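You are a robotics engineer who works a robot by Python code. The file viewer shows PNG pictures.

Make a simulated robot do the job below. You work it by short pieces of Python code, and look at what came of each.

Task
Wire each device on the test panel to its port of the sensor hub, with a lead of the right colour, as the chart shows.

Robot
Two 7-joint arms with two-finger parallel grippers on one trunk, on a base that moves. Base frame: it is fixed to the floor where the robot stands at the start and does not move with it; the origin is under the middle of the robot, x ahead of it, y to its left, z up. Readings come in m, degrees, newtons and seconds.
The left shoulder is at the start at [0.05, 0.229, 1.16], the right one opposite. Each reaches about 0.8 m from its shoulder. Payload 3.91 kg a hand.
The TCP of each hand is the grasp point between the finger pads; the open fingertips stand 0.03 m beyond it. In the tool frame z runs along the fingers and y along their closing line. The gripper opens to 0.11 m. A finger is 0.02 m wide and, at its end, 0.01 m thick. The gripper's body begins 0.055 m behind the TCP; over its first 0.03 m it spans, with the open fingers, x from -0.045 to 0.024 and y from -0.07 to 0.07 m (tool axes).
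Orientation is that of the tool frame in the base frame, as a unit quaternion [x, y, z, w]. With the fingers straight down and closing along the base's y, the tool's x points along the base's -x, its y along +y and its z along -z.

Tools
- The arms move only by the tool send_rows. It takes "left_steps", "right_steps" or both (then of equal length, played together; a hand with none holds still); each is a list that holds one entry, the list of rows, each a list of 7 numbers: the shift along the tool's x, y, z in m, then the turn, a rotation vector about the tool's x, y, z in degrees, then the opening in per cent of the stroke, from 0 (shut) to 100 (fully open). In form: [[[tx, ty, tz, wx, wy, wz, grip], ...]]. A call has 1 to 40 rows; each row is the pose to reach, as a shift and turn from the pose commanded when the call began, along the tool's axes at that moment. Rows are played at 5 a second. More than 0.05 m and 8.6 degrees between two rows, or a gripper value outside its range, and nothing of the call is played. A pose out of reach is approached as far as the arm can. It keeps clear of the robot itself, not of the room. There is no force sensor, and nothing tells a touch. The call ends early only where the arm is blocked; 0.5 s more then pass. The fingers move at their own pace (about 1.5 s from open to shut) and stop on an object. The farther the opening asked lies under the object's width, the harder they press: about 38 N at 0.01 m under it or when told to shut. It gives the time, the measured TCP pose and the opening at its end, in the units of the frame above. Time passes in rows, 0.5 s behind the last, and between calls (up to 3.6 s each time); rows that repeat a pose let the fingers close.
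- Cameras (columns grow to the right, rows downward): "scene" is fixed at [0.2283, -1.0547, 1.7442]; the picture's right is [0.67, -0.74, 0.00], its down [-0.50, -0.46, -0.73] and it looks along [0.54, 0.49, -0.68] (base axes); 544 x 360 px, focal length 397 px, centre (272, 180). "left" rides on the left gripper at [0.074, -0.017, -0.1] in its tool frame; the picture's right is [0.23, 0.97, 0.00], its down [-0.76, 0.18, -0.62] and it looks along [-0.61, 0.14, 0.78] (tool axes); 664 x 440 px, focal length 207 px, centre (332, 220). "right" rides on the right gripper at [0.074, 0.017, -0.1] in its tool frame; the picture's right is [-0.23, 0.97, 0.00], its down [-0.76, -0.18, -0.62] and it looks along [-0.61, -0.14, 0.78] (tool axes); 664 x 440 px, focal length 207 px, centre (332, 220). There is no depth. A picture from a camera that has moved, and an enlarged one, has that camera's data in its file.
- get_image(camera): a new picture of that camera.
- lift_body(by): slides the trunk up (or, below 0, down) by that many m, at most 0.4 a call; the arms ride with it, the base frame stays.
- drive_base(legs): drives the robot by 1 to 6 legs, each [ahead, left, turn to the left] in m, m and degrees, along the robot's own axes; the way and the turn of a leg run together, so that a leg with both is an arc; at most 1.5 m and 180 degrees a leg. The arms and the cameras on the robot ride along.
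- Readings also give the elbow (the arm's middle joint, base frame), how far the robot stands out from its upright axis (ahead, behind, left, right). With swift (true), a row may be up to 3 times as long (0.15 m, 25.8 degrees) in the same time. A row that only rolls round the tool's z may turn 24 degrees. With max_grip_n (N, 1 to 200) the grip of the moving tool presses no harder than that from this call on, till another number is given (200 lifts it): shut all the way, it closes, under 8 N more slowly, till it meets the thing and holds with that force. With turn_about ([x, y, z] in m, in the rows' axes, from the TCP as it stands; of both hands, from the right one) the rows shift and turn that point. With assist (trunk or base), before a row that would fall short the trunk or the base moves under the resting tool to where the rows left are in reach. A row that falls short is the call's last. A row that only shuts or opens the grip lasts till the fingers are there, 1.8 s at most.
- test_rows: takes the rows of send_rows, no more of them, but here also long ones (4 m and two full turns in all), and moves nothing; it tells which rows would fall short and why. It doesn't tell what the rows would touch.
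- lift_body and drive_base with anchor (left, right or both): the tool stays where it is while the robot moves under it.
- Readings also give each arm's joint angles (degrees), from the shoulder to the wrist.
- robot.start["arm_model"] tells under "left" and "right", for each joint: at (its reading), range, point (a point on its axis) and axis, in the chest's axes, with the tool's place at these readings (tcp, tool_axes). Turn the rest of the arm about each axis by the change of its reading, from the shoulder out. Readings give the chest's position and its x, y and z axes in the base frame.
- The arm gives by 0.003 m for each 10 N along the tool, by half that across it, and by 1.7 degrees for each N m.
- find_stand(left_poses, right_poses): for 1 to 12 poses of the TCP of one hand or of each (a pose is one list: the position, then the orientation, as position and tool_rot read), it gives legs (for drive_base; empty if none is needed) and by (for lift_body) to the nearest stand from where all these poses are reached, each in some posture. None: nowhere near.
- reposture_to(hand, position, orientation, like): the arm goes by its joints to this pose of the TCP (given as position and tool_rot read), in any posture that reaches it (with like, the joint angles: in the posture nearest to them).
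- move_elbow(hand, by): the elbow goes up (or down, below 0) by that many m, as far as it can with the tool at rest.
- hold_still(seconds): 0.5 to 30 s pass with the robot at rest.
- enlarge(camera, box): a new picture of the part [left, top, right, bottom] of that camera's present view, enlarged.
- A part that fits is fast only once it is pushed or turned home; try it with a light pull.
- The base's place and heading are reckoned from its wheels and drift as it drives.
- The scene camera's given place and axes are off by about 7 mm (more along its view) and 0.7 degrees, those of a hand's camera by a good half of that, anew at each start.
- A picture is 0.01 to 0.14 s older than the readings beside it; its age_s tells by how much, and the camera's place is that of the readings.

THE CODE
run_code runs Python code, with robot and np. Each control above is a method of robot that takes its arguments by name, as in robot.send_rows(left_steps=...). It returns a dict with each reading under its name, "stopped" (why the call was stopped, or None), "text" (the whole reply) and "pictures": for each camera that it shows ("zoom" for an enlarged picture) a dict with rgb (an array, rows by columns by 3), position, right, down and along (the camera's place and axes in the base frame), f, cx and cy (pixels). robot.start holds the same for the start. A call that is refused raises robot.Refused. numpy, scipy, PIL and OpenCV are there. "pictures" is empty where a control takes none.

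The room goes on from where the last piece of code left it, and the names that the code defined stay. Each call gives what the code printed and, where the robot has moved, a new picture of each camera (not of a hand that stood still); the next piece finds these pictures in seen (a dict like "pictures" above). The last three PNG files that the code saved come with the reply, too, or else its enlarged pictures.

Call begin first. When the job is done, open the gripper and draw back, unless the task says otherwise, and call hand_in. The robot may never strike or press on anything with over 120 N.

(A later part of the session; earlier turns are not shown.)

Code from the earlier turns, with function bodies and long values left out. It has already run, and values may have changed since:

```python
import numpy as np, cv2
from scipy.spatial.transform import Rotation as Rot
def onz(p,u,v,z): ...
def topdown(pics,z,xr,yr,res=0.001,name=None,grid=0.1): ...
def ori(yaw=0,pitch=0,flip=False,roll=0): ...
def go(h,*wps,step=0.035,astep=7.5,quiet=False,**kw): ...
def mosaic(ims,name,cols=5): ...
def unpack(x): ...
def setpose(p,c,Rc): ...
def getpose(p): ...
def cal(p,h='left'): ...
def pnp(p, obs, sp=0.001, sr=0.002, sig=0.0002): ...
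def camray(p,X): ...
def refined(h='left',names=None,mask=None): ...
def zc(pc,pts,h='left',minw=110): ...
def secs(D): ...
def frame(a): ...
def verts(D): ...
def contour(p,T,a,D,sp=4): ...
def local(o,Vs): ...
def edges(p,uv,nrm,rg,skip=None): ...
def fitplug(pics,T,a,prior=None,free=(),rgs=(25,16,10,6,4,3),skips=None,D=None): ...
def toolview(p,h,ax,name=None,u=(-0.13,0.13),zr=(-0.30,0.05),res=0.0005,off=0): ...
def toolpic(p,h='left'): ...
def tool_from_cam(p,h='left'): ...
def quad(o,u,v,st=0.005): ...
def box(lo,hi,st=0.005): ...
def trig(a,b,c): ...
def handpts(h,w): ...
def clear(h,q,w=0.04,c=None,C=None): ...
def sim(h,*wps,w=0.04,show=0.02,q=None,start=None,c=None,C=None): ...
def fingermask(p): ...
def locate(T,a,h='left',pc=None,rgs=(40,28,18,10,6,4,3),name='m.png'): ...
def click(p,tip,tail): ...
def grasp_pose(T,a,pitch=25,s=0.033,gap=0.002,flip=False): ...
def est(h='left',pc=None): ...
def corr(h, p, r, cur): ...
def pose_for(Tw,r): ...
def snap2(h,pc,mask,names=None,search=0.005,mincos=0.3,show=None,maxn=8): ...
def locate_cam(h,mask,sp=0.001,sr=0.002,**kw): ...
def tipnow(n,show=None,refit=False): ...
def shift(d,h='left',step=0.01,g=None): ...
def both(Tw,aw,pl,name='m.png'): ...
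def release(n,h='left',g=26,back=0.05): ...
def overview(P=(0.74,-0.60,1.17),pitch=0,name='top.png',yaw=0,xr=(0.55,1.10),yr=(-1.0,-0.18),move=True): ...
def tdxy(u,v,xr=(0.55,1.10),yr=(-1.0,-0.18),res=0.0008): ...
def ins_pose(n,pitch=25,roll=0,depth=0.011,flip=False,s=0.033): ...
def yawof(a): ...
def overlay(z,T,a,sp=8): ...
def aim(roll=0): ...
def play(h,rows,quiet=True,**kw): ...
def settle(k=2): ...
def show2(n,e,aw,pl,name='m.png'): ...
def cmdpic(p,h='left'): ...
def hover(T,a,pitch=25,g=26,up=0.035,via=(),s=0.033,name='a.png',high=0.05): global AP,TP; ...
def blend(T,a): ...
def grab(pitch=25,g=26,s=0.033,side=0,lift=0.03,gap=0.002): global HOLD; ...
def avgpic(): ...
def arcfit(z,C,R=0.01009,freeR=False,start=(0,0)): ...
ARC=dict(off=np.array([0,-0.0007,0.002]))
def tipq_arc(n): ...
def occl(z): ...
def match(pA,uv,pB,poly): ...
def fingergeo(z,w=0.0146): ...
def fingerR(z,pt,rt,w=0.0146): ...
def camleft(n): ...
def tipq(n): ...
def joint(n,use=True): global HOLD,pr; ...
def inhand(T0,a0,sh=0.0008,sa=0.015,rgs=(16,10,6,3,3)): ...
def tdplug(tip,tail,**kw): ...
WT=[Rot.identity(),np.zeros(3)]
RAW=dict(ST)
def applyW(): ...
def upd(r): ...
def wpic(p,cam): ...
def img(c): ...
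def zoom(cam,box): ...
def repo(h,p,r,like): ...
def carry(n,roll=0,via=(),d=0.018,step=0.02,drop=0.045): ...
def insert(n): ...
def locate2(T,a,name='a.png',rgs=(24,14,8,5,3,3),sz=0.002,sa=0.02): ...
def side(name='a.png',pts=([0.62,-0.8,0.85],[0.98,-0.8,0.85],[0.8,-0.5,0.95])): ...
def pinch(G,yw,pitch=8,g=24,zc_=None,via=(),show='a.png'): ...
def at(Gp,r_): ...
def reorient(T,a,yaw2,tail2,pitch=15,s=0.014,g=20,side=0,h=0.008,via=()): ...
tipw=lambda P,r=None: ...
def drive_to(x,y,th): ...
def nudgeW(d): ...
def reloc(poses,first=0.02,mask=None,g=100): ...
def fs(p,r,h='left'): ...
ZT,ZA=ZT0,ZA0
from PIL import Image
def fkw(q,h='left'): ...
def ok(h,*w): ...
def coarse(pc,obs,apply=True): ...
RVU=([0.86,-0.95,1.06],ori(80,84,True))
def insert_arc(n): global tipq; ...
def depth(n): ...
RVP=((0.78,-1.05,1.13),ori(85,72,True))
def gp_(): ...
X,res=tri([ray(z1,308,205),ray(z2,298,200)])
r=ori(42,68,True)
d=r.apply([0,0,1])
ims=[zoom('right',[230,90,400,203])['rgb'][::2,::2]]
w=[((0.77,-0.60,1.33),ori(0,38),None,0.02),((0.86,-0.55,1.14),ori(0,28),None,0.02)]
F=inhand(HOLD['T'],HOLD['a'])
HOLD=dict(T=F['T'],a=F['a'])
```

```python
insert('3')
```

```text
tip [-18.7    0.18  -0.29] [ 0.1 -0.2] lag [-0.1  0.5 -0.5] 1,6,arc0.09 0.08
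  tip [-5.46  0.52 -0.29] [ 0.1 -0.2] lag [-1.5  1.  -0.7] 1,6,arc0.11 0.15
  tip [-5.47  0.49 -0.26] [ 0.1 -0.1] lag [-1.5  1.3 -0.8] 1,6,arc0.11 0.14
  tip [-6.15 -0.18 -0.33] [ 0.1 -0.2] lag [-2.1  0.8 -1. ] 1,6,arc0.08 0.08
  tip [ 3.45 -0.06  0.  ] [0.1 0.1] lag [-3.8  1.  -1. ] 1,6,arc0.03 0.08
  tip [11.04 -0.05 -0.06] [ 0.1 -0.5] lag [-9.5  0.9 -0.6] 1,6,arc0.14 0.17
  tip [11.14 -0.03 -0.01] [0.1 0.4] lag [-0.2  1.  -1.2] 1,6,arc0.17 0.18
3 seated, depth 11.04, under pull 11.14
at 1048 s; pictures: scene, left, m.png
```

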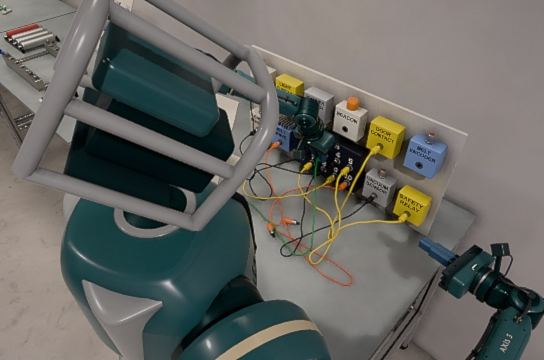

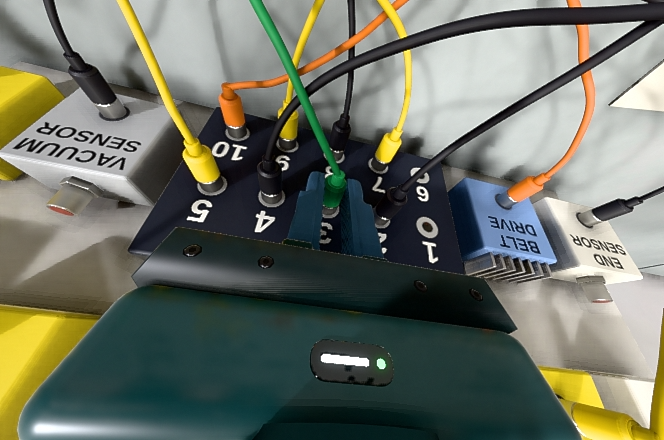

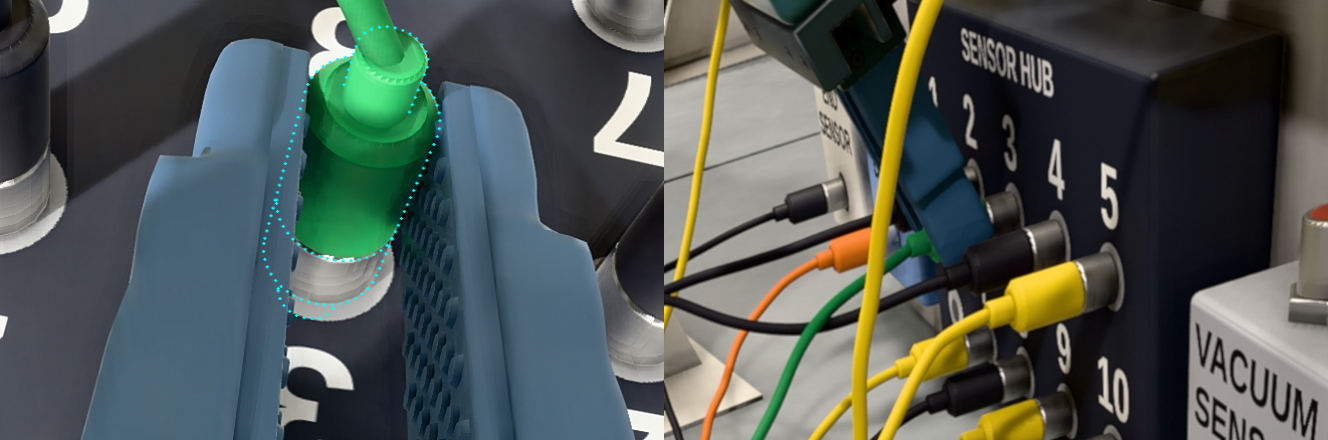

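```python
release('3',g=24)
go('left',((0.88,-0.54,1.12),ori(0,15),60),quiet=True)
ov=overview(P=(0.77,-0.58,1.16),yaw=-5,pitch=-5)
go('right',RVP,quiet=True)
z=side(pts=([0.66,-0.5,0.85],[0.92,-0.5,0.85],[0.8,-0.5,0.95]))
```

```text
at 1054 s; pictures: scene, right, left, top.png, a.png
```

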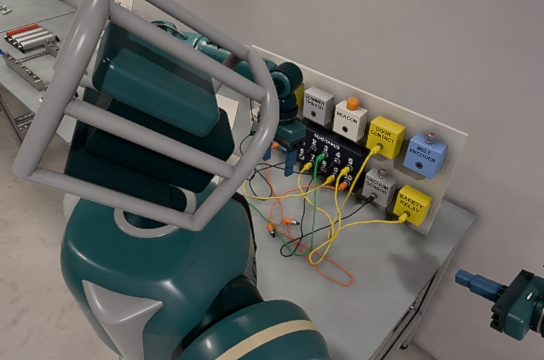

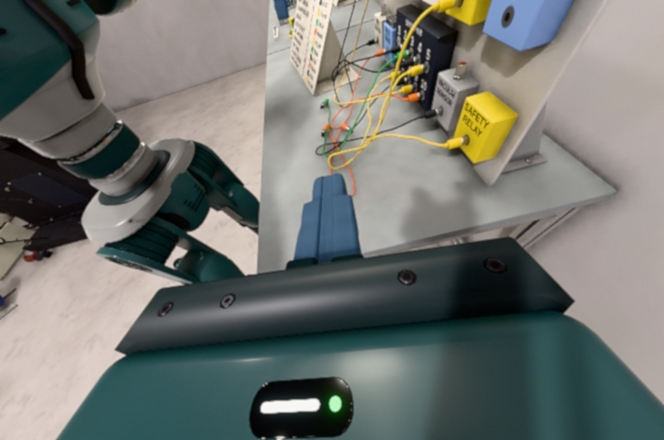

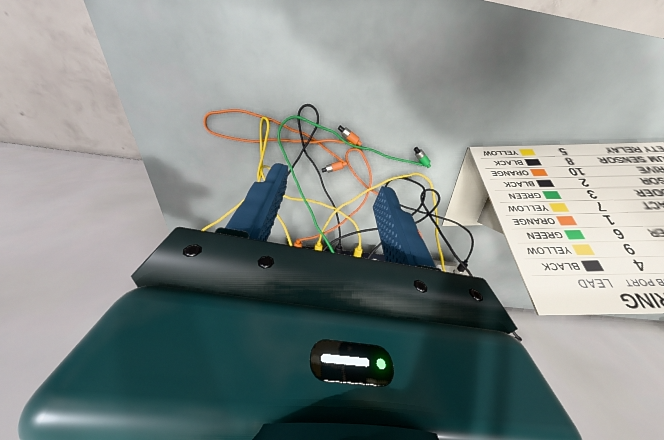

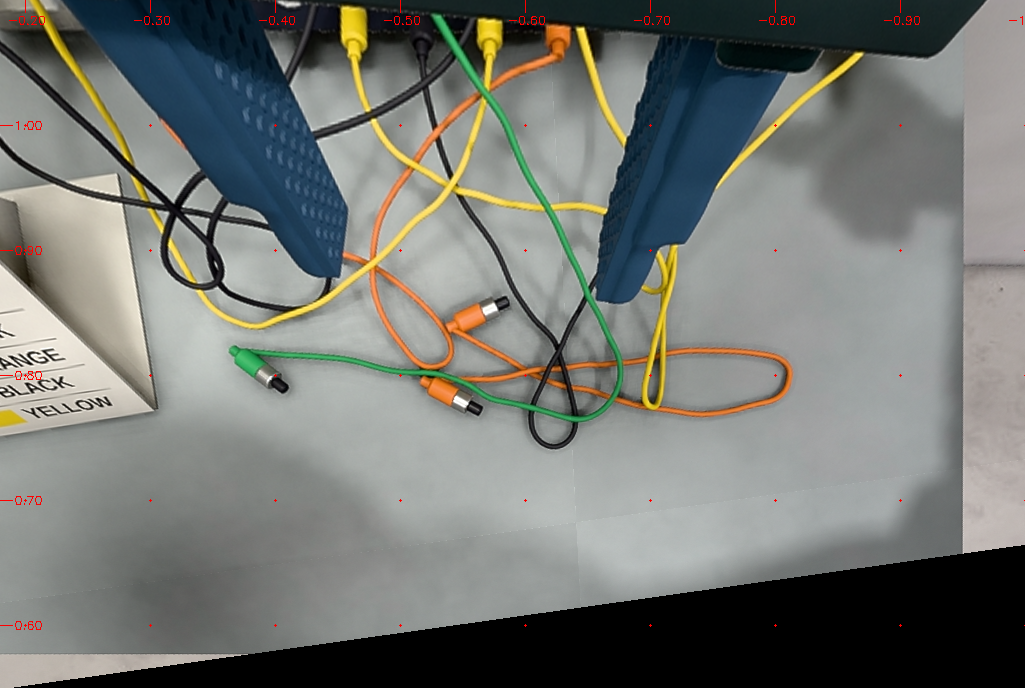

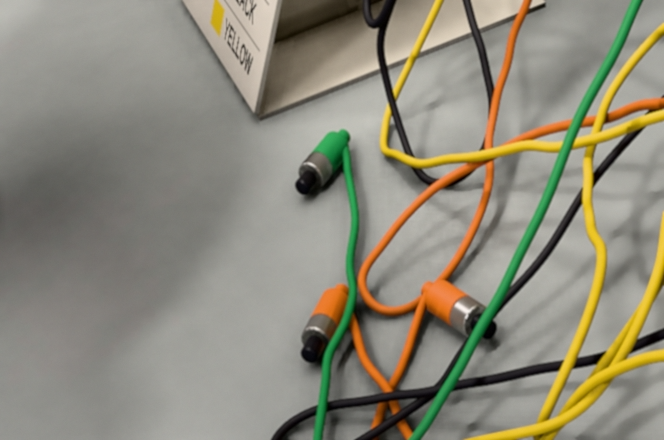

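```python
G=tdxy(357,363);print(G)
gp,r=pinch(G,80,pitch=8,g=22,via=[((0.79,-0.50,1.05),ori(50,5))])
w=[(gp+[0,0,0.008],r,None,0.004),(np.array([0.74,-0.50,gp[2]+0.008]),ori(55,8),None,0.008),(np.array([0.665,-0.515,gp[2]+0.006]),ori(25,8),None,0.008)]
sim('left',*w);ok('left',*w);go('left',*w,quiet=True)
z=side(pts=([0.62,-0.5,0.85],[0.88,-0.5,0.85],[0.8,-0.5,0.95]))
```

```text
[ 0.8096 -0.4656]
sim err 0.0000 margin 12 q [  90.   61. -135.  108.   69.  -55.  153.] {'fing-table': 2}
pinch width 0.0033
sim err 0.0002 margin 8 q [  76.   65. -133.  136.   34.  -65.  132.] {'fing-table': 4}
at 1065 s; pictures: scene, left, a.png
```

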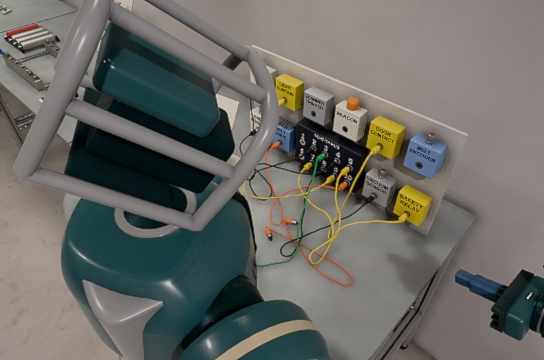

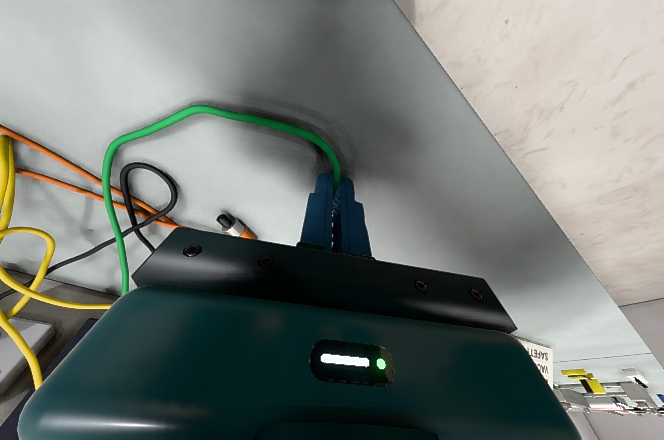

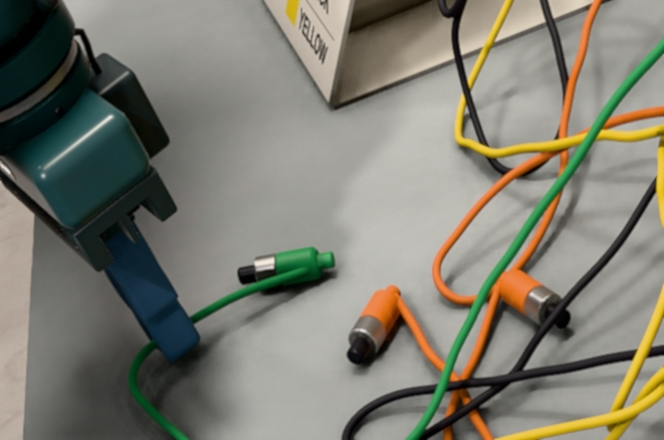

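```python
z0=gp[2];r2=ori(35,8)
w=[((0.71,-0.49,z0+0.10),r2,None,0.012),((0.755,-0.44,z0+0.165),r2,None,0.012),((0.76,-0.435,z0+0.14),r2,None,0.006),((0.745,-0.445,z0+0.125),r2,None,0.006),((0.705,-0.475,z0+0.085),r2,None,0.01),((0.67,-0.50,z0+0.04),r2,None,0.01),((0.655,-0.51,z0+0.008),r2,None,0.01)]
sim('left',*w);ok('left',*w);go('left',*w,quiet=True);settle()
z=side(pts=([0.62,-0.5,0.85],[0.88,-0.5,0.85],[0.8,-0.5,0.95]))
```

```text
sim err 0.0002 margin 3 q [  69.   67. -125.  137.   34.  -69.  139.] {'fing-table': 10}
at 1075 s; pictures: scene, left, a.png
```

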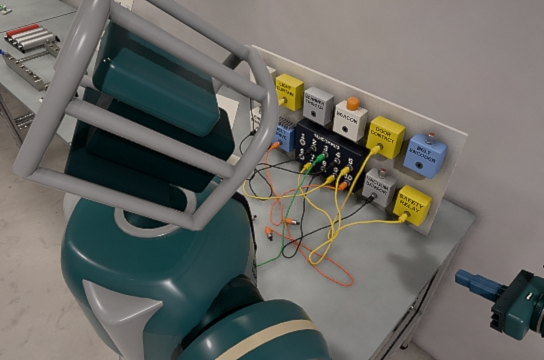

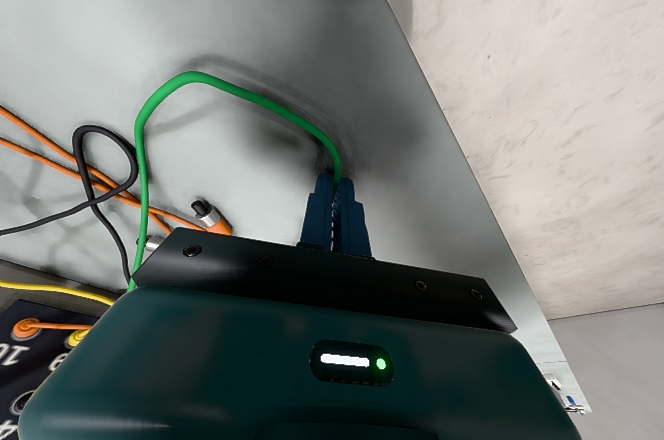

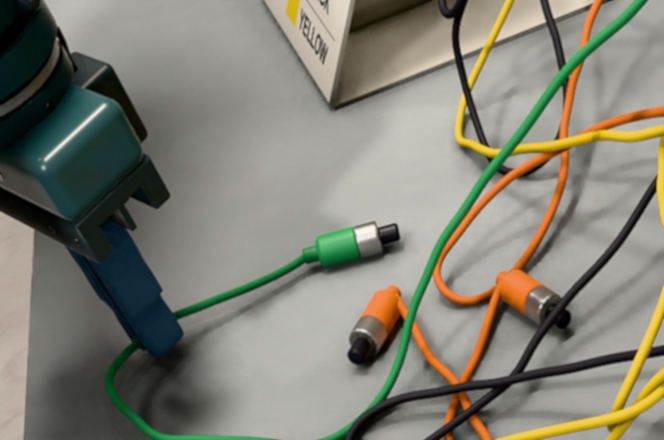

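```python
go('left',(None,None,26),quiet=True);shift([0.005,0,0.05],step=0.012)
z=side(pts=([0.62,-0.5,0.85],[0.88,-0.5,0.85],[0.8,-0.5,0.95]),name='c.png')
T,a=click(z,(398,232),(303,255));print(T,yawof(a))
go('left',((0.75,-0.46,0.97),ori(yawof(a),15),40),quiet=True);settle()
T,a=locate(T,a,name='b.png')
hover(T,a,pitch=22,g=26)
```

```text
len 0.0532
[ 0.7945 -0.4656  0.8555] -5.332977567480728
plug [ 0.7945 -0.4656  0.8555] yaw -5.3 dip 0.0 [0.0]
sim err 0.0001 margin 5 q [  70.   79. -124.  127.   20.  -50.   92.] {'fing-table': 2}
plug [ 0.7945 -0.4656  0.8555] yaw -5.3 dip 0.0 zG-ZA 0.0 [0.0]
poor fit
Traceback (most recent call last):
  File "code183", line 6, in <module>
    hover(T,a,pitch=22,g=26)
    ~~~~~^^^^^^^^^^^^^^^^^^^
  File "code52", line 22, in hover
    TP,AP=locate2(T,a,name=name)
          ~~~~~~~^^^^^^^^^^^^^^^
  File "code83", line 12, in locate2
    if F['q'][0]<0.5: print('poor fit');raise Stop()
                                        ^^^^^^^^^^^^
Stop
at 1082 s; pictures: scene, left, c.png, b.png, a.png
```

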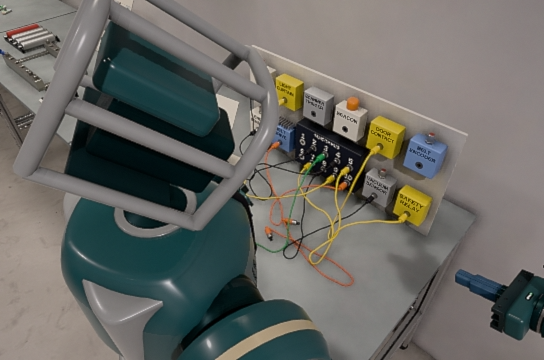

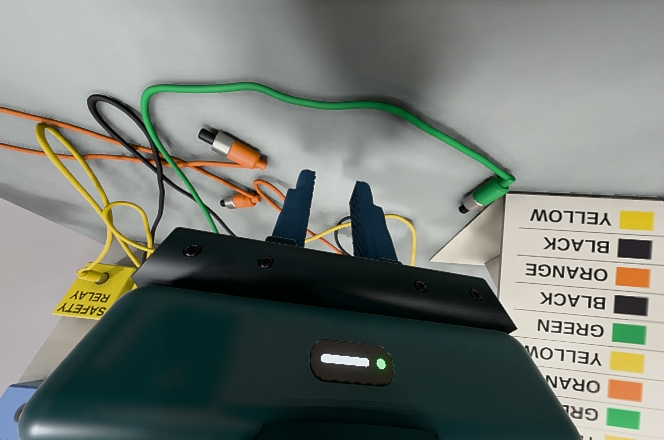

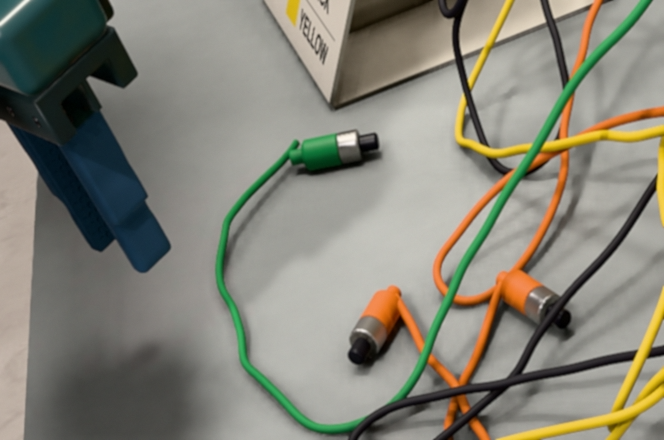

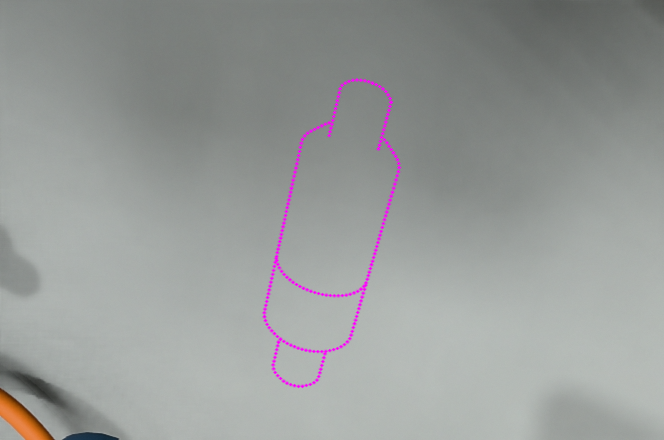

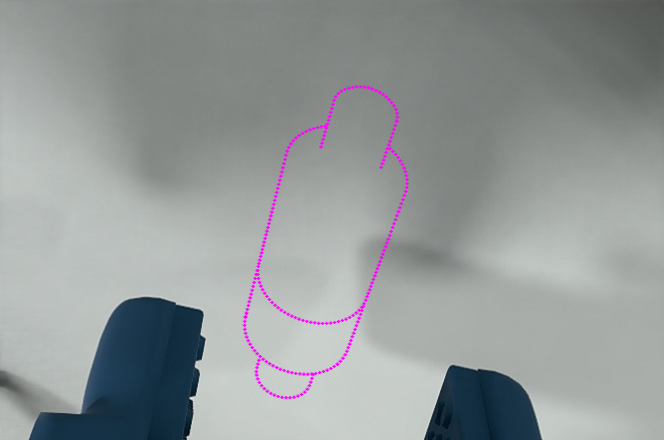

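```python
pc=cal(img('left'))
T,a=click(pc,(461,210),(513,179));print(T,yawof(a))
for uv in ((480,162),(440,134),(400,110),(350,105),(300,103),(250,87),(150,92)): print(uv,onz(pc,*uv,ZT+0.003).round(3))
print('chart corner',onz(pc,507,193,ZT).round(4))
z=side(pts=([0.62,-0.45,0.85],[0.88,-0.45,0.85],[0.8,-0.4,0.95]))
```

```text
len 0.0517
[ 0.8052 -0.3276  0.8555] -10.517607750390702
(480, 162) [ 0.747 -0.351  0.85 ]
(440, 134) [ 0.729 -0.394  0.85 ]
(400, 110) [ 0.718 -0.428  0.85 ]
(350, 105) [ 0.72 -0.46  0.85]
(300, 103) [ 0.724 -0.492  0.85 ]
(250, 87) [ 0.72  -0.524  0.85 ]
(150, 92) [ 0.735 -0.594  0.85 ]
chart corner [ 0.7793 -0.2982  0.8475]
at 1082 s; pictures: a.png
```

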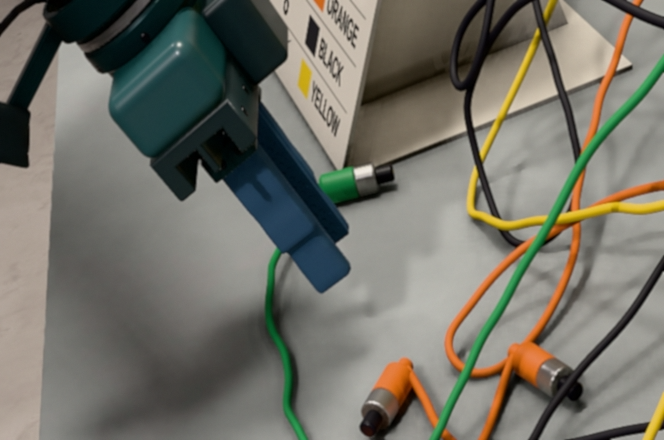

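```python
gp,gr=grasp_pose(T,a,22)
w=[((0.74,-0.44,0.97),None,20),(gp+[-0.01,-0.02,0.075],gr,20),(gp+[0,0,0.05],gr,20)]
q,e,ws=sim('left',*w,w=0.022,show=0.05);sim('left',*w,(gp,gr),w=0.022,show=0.05)
assert min(v for k,v in ws.items() if 'chart' in k)>0.012
ok('left',*w);go('left',*w,quiet=True);settle()
TP,AP=locate2(T,a,name='a.png')
pc=cmdpic(img('left'));z=zc(pc,[T+[0.02,0.05,0],T+[-0.07,-0.02,0]]);Image.fromarray(z['rgb']).save('c.png')
```

```text
sim err 0.0002 margin 4 q [  72.  107. -115.  120.   54.  -32.   37.] {'fing-chart': 16}
sim err 0.0002 margin 4 q [  74.   99. -126.  113.   41.  -25.   51.] {'fing-chart': 1, 'fing-table': 2, 'body-chart': 38}
plug [ 0.8045 -0.3279  0.8553] yaw -6.3 dip 0.3 zG-ZA -0.4 [0.78]
at 1084 s; pictures: scene, left, a.png, c.png
```

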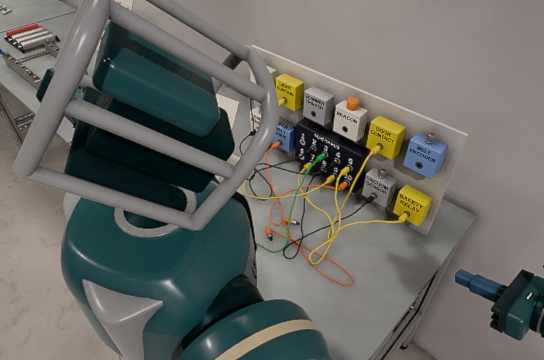

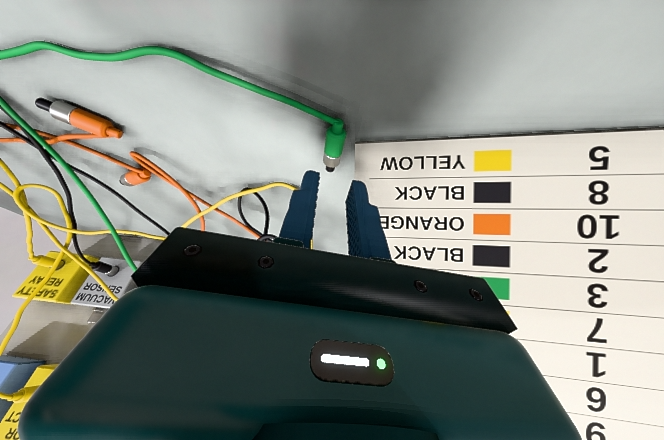

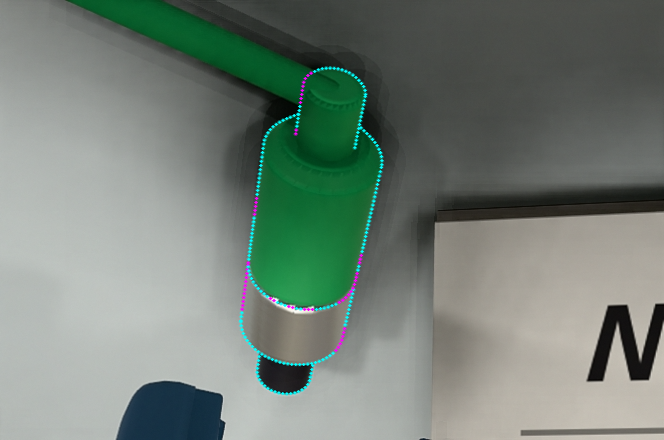

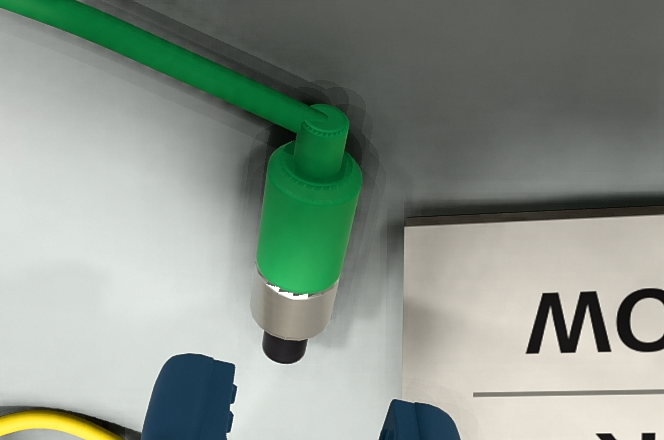

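```python
G=np.array([0.729,-0.394])
gp,r=pinch(G,69,pitch=8,g=24,via=[((0.74,-0.38,0.99),ori(20,12)),((0.73,-0.41,0.99),ori(69,8))])
z0=gp[2];r2=ori(75,8)
w=[(gp+[0,0,0.008],r,None,0.004),(gp+[-0.005,-0.06,0.012],r,None,0.008),((0.74,-0.44,z0+0.09),r2,None,0.012),((0.765,-0.425,z0+0.145),r2,None,0.012),((0.768,-0.415,z0+0.12),r2,None,0.006),((0.763,-0.435,z0+0.105),r2,None,0.006),((0.752,-0.48,z0+0.07),r2,None,0.01),((0.742,-0.52,z0+0.035),r2,None,0.01),((0.737,-0.54,z0+0.003),r2,None,0.008)]
sim('left',*w);ok('left',*w);go('left',*w,quiet=True);settle()
z=side(pts=([0.62,-0.5,0.85],[0.88,-0.5,0.85],[0.8,-0.5,0.95]))
```

```text
sim err 0.0001 margin 9 q [  74.   83. -122.  121.   52.  -58.  139.] {'fing-table': 2}
pinch width 0.0029
sim err 0.0002 margin 6 q [  73.   58. -116.  120.   56.  -69.  166.] {'fing-table': 4}
at 1103 s; pictures: scene, left, a.png
```

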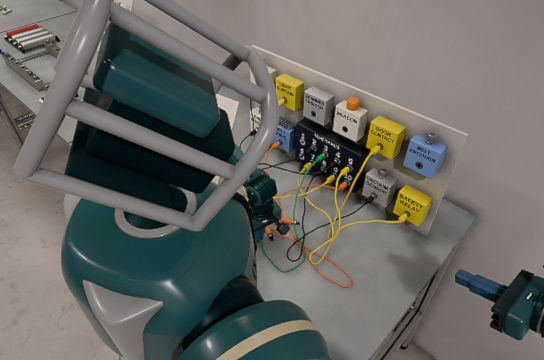

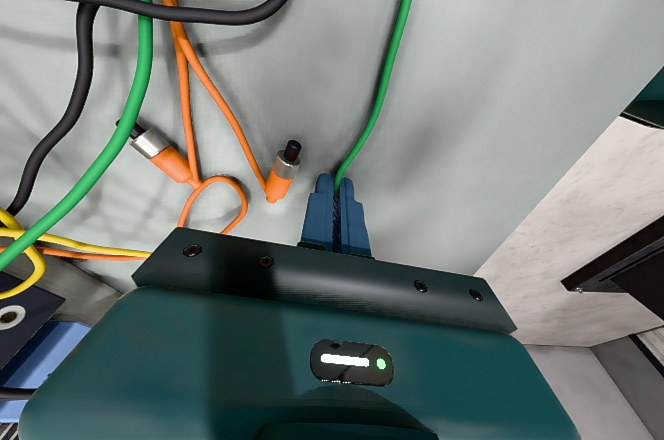

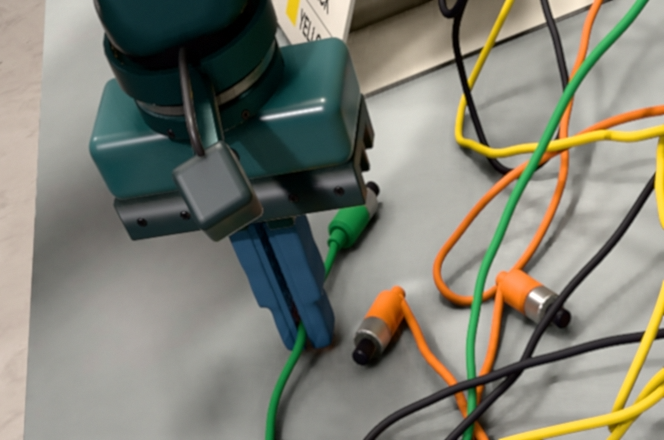

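```python
go('left',(None,None,12),quiet=True);shift([0,0,0.05],step=0.012)
go('left',((0.765,-0.45,0.98),ori(60,12),50),quiet=True);upd(robot.hold_still(seconds=1))
pc=cal(img('left'));Image.fromarray(pc['rgb']).save('c.png')
z=side(pts=([0.62,-0.5,0.85],[0.88,-0.5,0.85],[0.8,-0.5,0.95]))
```

```text
at 1107 s; pictures: scene, left, c.png, a.png
```

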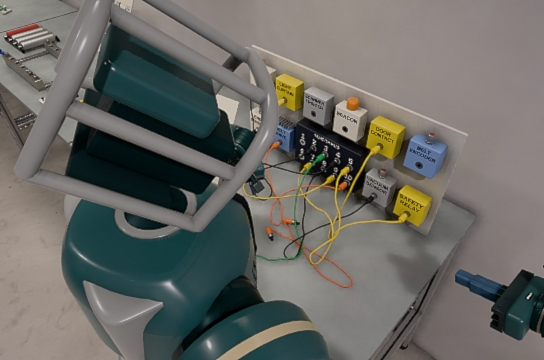

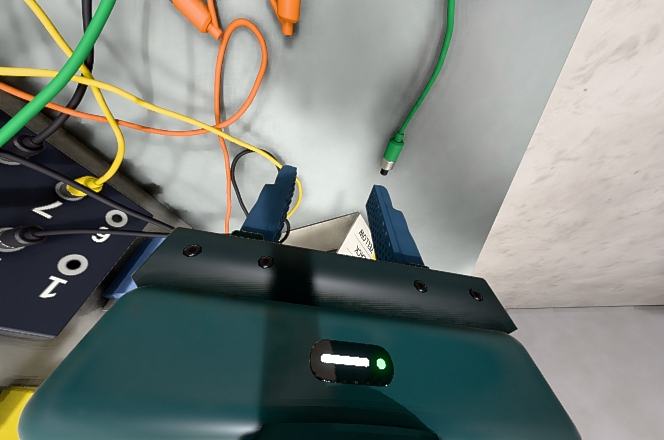

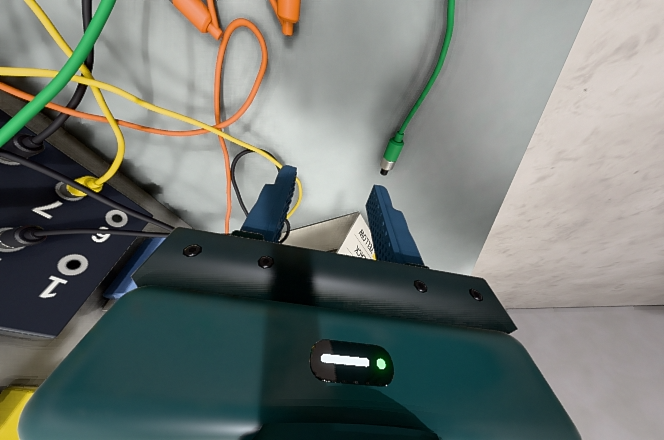

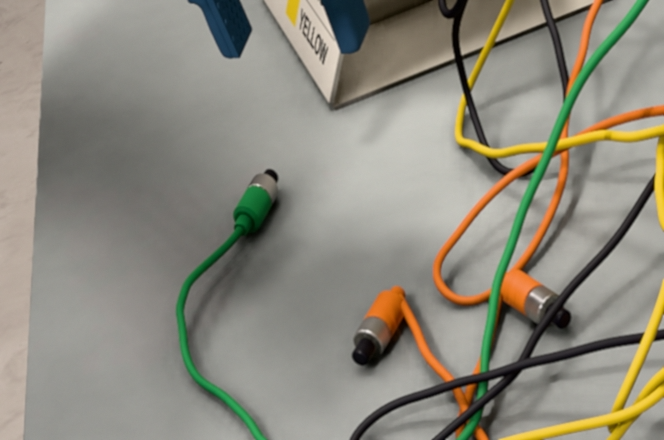

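```python
T,a=click(pc,(384,174),(401,133))
T,a=locate(T,a,name='b.png')
hover(T,a,pitch=22,g=26)
grab(22,26,lift=0.04)
RVE=([0.87,-1.01,1.17],ori(80,84,True))
sim('right',RVE);go('right',RVE,quiet=True)
via=[((0.74,-0.50,1.02),ori(30,20)),((0.76,-0.68,1.10),ori(0,20)),((0.86,-0.81,1.17),ori(0,21))]
ok('left',*via)
carry('enc',via=via,drop=0.03)
ARC['off']=np.zeros(3)
print(joint('enc'))
```

```text
len 0.0535
plug [ 0.7305 -0.3743  0.8557] yaw 64.6 dip -0.2 [0.75]
sim err 0.0000 margin 4 q [  71.   75. -124.  128.   36.  -74.  154.] {'fing-table': 2}
plug [ 0.7308 -0.3758  0.8539] yaw 64.6 dip 0.0 zG-ZA -1.6 [0.82]
dz -0.6 meas-cmd mm [-0.9  2.   0.8]
width 0.0141
inhand [-31.03   0.61  40.75] shift along/up mm 0.59 -0.32 pitch 21.9 [0.47]
sim err 0.0001 margin 26 q [ 60.  31. -43.  55. -45.  87. -82.] {}
sim err 0.0046 margin 1 q [ 94.  11. -94.  59.  75. -80.  66.] {'fing-panel': 12}
not going {}
Traceback (most recent call last):
  File "code188", line 9, in <module>
    carry('enc',via=via,drop=0.03)
    ~~~~~^^^^^^^^^^^^^^^^^^^^^^^^^
  File "code77", line 7, in carry
    if e>0.002 or bad: print('not going',bad);raise Stop()
                                              ^^^^^^^^^^^^
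Stop
at 1113 s; pictures: scene, right, left, a.png, b.png
```

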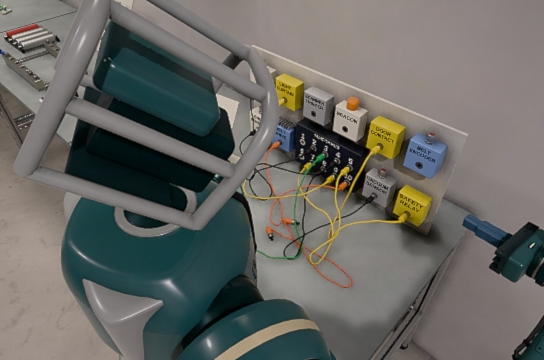

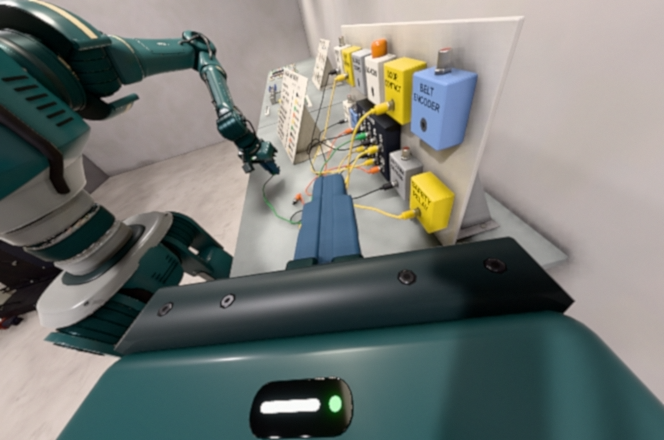

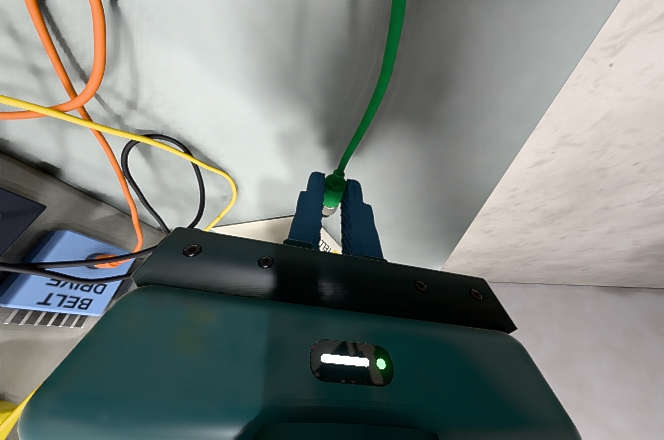

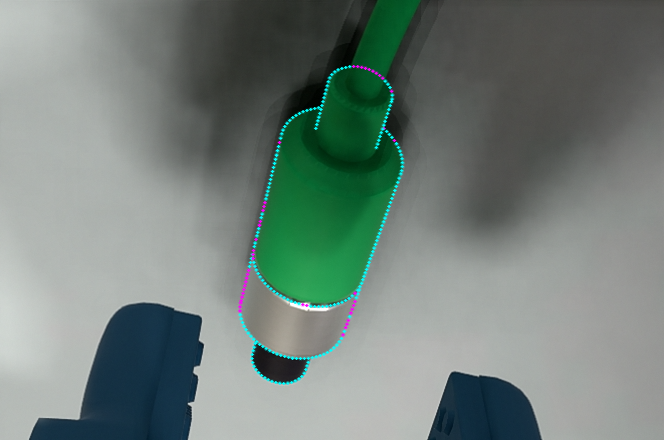

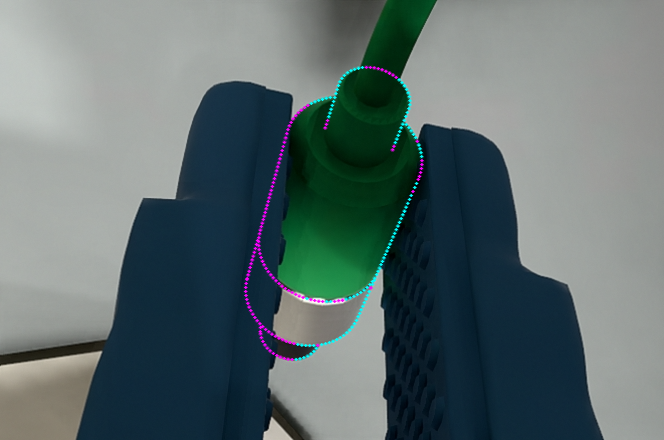

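```python
via=[((0.76,-0.48,0.95),ori(35,20)),((0.78,-0.60,1.01),ori(10,20)),((0.80,-0.72,1.10),ori(0,20)),((0.87,-0.81,1.17),ori(0,21))]
ok('left',*via)
carry('enc',via=via,drop=0.03)
ARC['off']=np.zeros(3)
print(joint('enc'))
```

```text
sim err 0.0001 margin 9 q [ 94.  11. -94.  59.  75. -80.  66.] {'fing-panel': 12}
  tip [-17.02   2.13  -0.95] [0. 0.] lag [ 0.7  2.1 -1. ] beacon,scan,1,arc0.38 0.18
right pnp ['enc'] [-2.2  0.4 -0.8] [-0.03 -0.05 -0.01] 0.03
joint [-18.01   2.12  -0.5 ] [ 0.1 -0.5] [0.42, 0.39]
True
at 1121 s; pictures: scene, left, j.png
```

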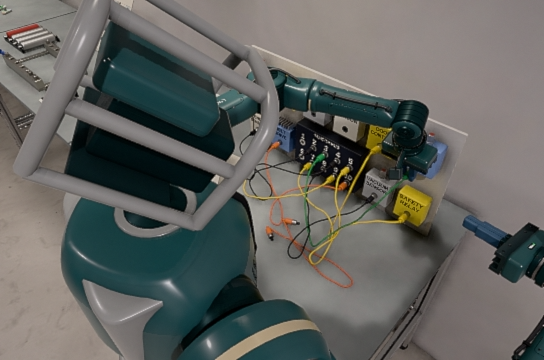

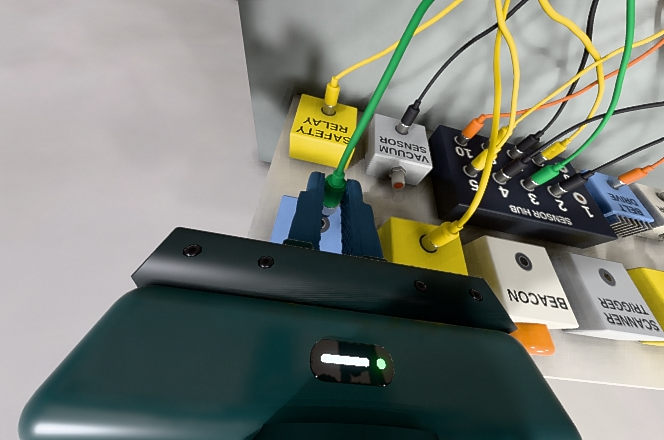

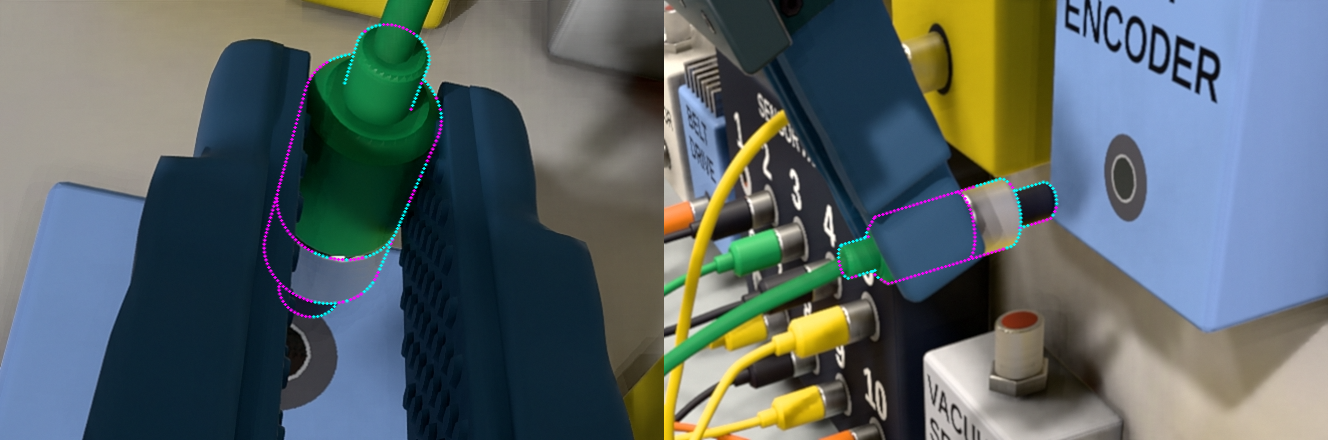

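```python
insert('enc')
```

```text
tip [-18.01   2.12  -0.5 ] [ 0.1 -0.5] lag [ 0.7  2.1 -1. ] beacon,scan,1,arc0.37 0.18
  tip [-3.94 -0.16 -0.23] [ 0.  -0.1] lag [ 0.8  1.9 -1.2] beacon,scan,1,arc0.58 0.27
  tip [ 2.99 -0.03 -0.03] [ 0.2 -0.4] lag [-1.1  1.8 -0.9] beacon,scan,1,arc0.39 0.24
  tip [10.95 -0.03 -0.14] [ 0.3 -0.8] lag [-6.4  1.7 -0.6] beacon,scan,arc0.55 0.06
  tip [10.93  0.01 -0.07] [0.2 0.2] lag [ 2.5  1.9 -1.3] beacon,scan,1,arc0.44 0.25
enc seated, depth 10.95, under pull 10.93
at 1129 s; pictures: scene, left, m.png
```

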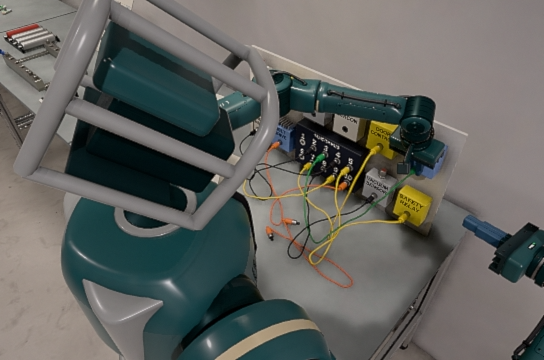

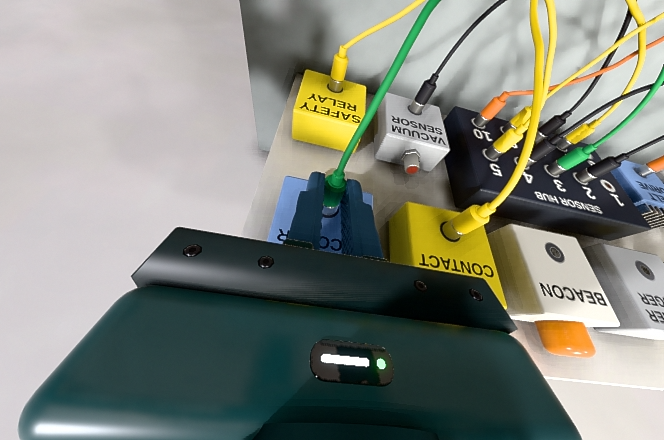

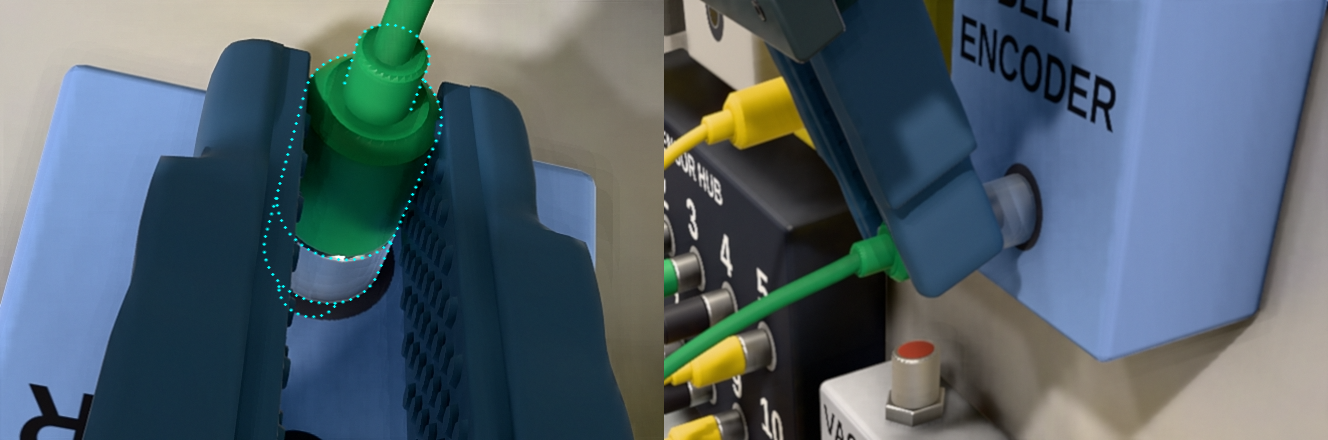

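```python
release('enc',g=26)
w=[((0.86,-0.76,1.22),ori(0,15),60),((0.78,-0.66,1.18),ori(-5,0),100)]
sim('left',*w);ok('left',*w);go('left',*w,quiet=True)
ov=overview(P=(0.77,-0.60,1.16),yaw=-5,pitch=-5)
w=[((0.74,-1.10,1.18),ori(60,50,True)),((0.66,-1.25,1.18),ori(0,30,True)),((0.58,-1.35,1.2),ori(-50,50,True))]
sim('right',*w);ok('right',*w);go('right',*w)
pr=cal(img('right'),'right')
topdown([pr],0.0,(-0.4,1.5),(-2.6,-0.7),0.002,'c.png',grid=0.25);
```

```text
sim err 0.0000 margin 16 q [ 99.  46. -83. 117. 101. -99.  84.] {}
sim err 0.0001 margin 22 q [  54.  114.  -57.  122. -123.   52.   64.] {}
right at [ 0.5792 -1.35    1.1992] err mm [-0.8  0.  -0.8] ang 0.09 w 0.0 q [54.4, 113.6, -57.3, 122.5, -122.9, 52.2, 64.3] t 1139.6
at 1140 s; pictures: scene, right, left, top.png, c.png
```

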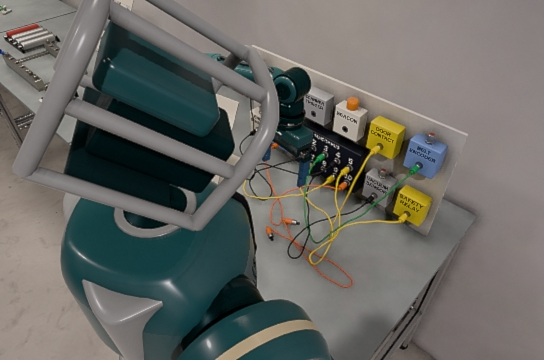

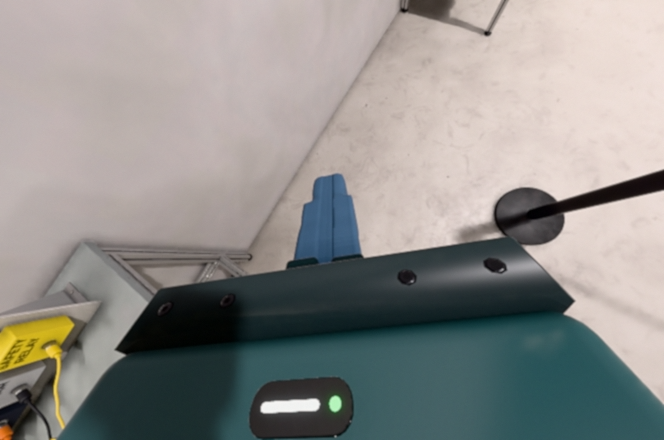

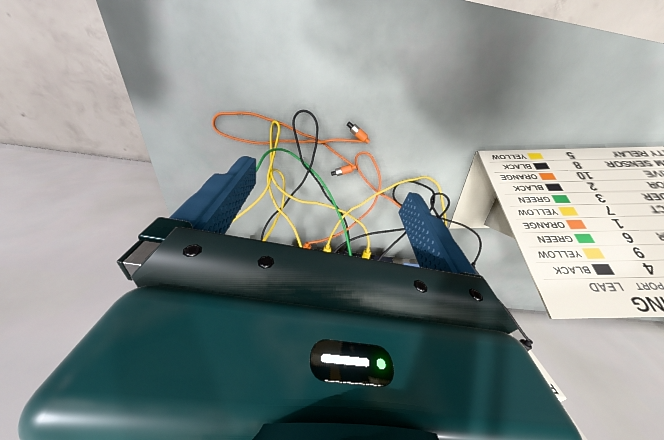

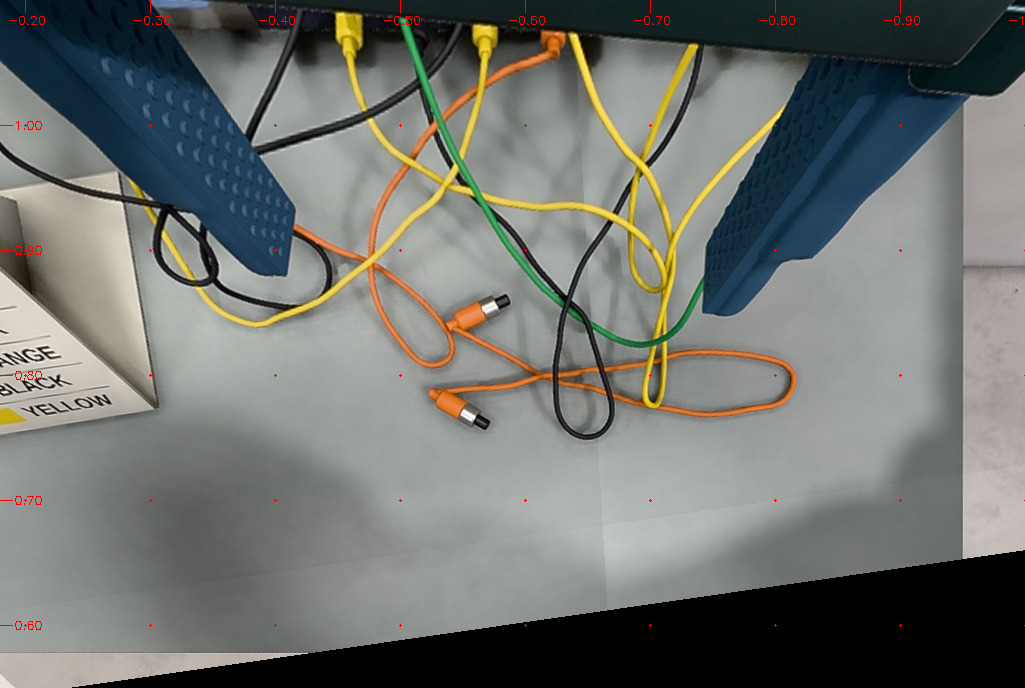

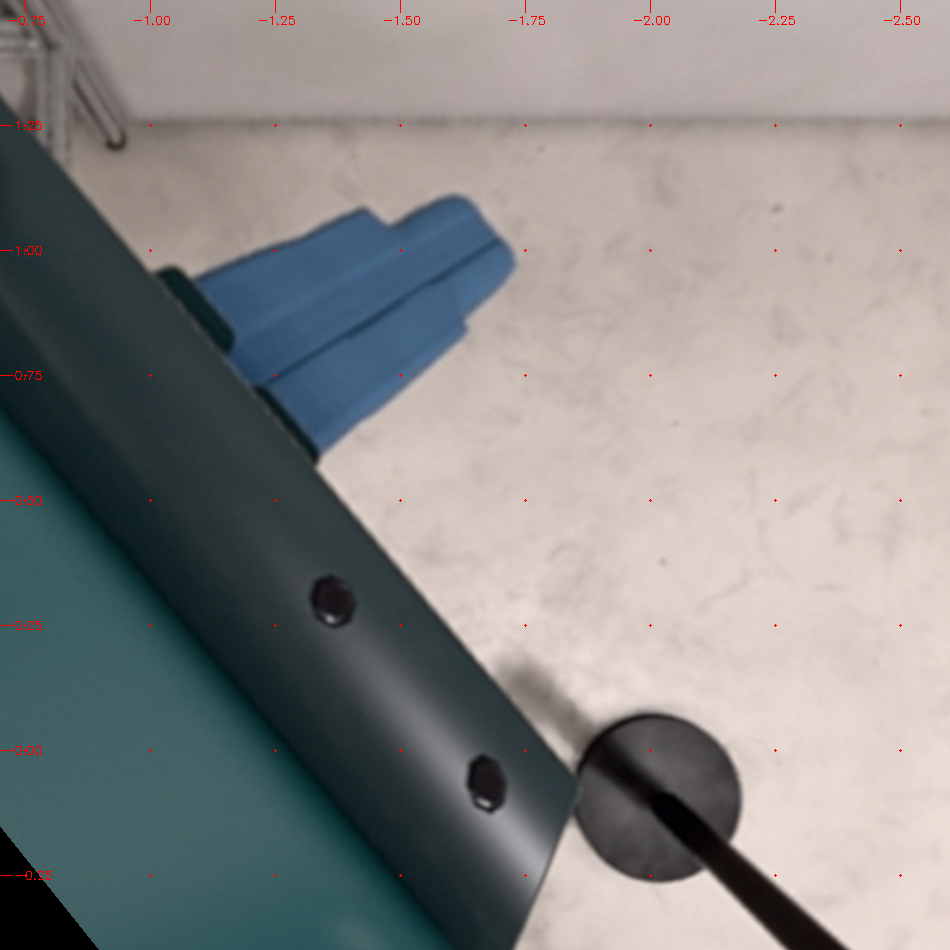

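```python
def basew():
    bx,by,bt=RAW['robot x, y, heading'];return WT[0].apply([bx,by,0])+WT[1],bt+np.degrees(WT[0].as_rotvec()[2])
def brel(p,yaw,pitch,flip=False):
    b,t=basew();return (b+Rot.from_euler('z',t,degrees=True).apply(p),ori(t+yaw,pitch,flip))
w=[brel([0.42,-0.25,1.17],0,55,True)]
sim('right',*w);ok('right',*w);go('right',*w)
print({k:v for k,v in RAW.items() if k not in('text',)})
drive_to(0.28,-0.72,-16.4)
drive_to(0.28,-1.42,-16.4)
```

```text
sim err 0.0160 margin 1 q [  51.   70.  -47.  143. -142.   80.   66.] {}
right hand would fall short: row 3, 4 (row 3: joint 4 at its end (1 is at the shoulder); short by 0.02 m and 2.0 degrees; the last pose is in reach with the trunk moved by -0.1 m; with assist the robot looks for a place from which the rows are in reach)
Traceback (most recent call last):
  File "code192", line 6, in <module>
    sim('right',*w);ok('right',*w);go('right',*w)
                    ~~^^^^^^^^^^^^
  File "code148", line 3, in ok
    if 'every row is in reach' not in t: print(t);raise Stop()
                                                  ^^^^^^^^^^^^
Stop
at 1140 s; pictures: scene
```

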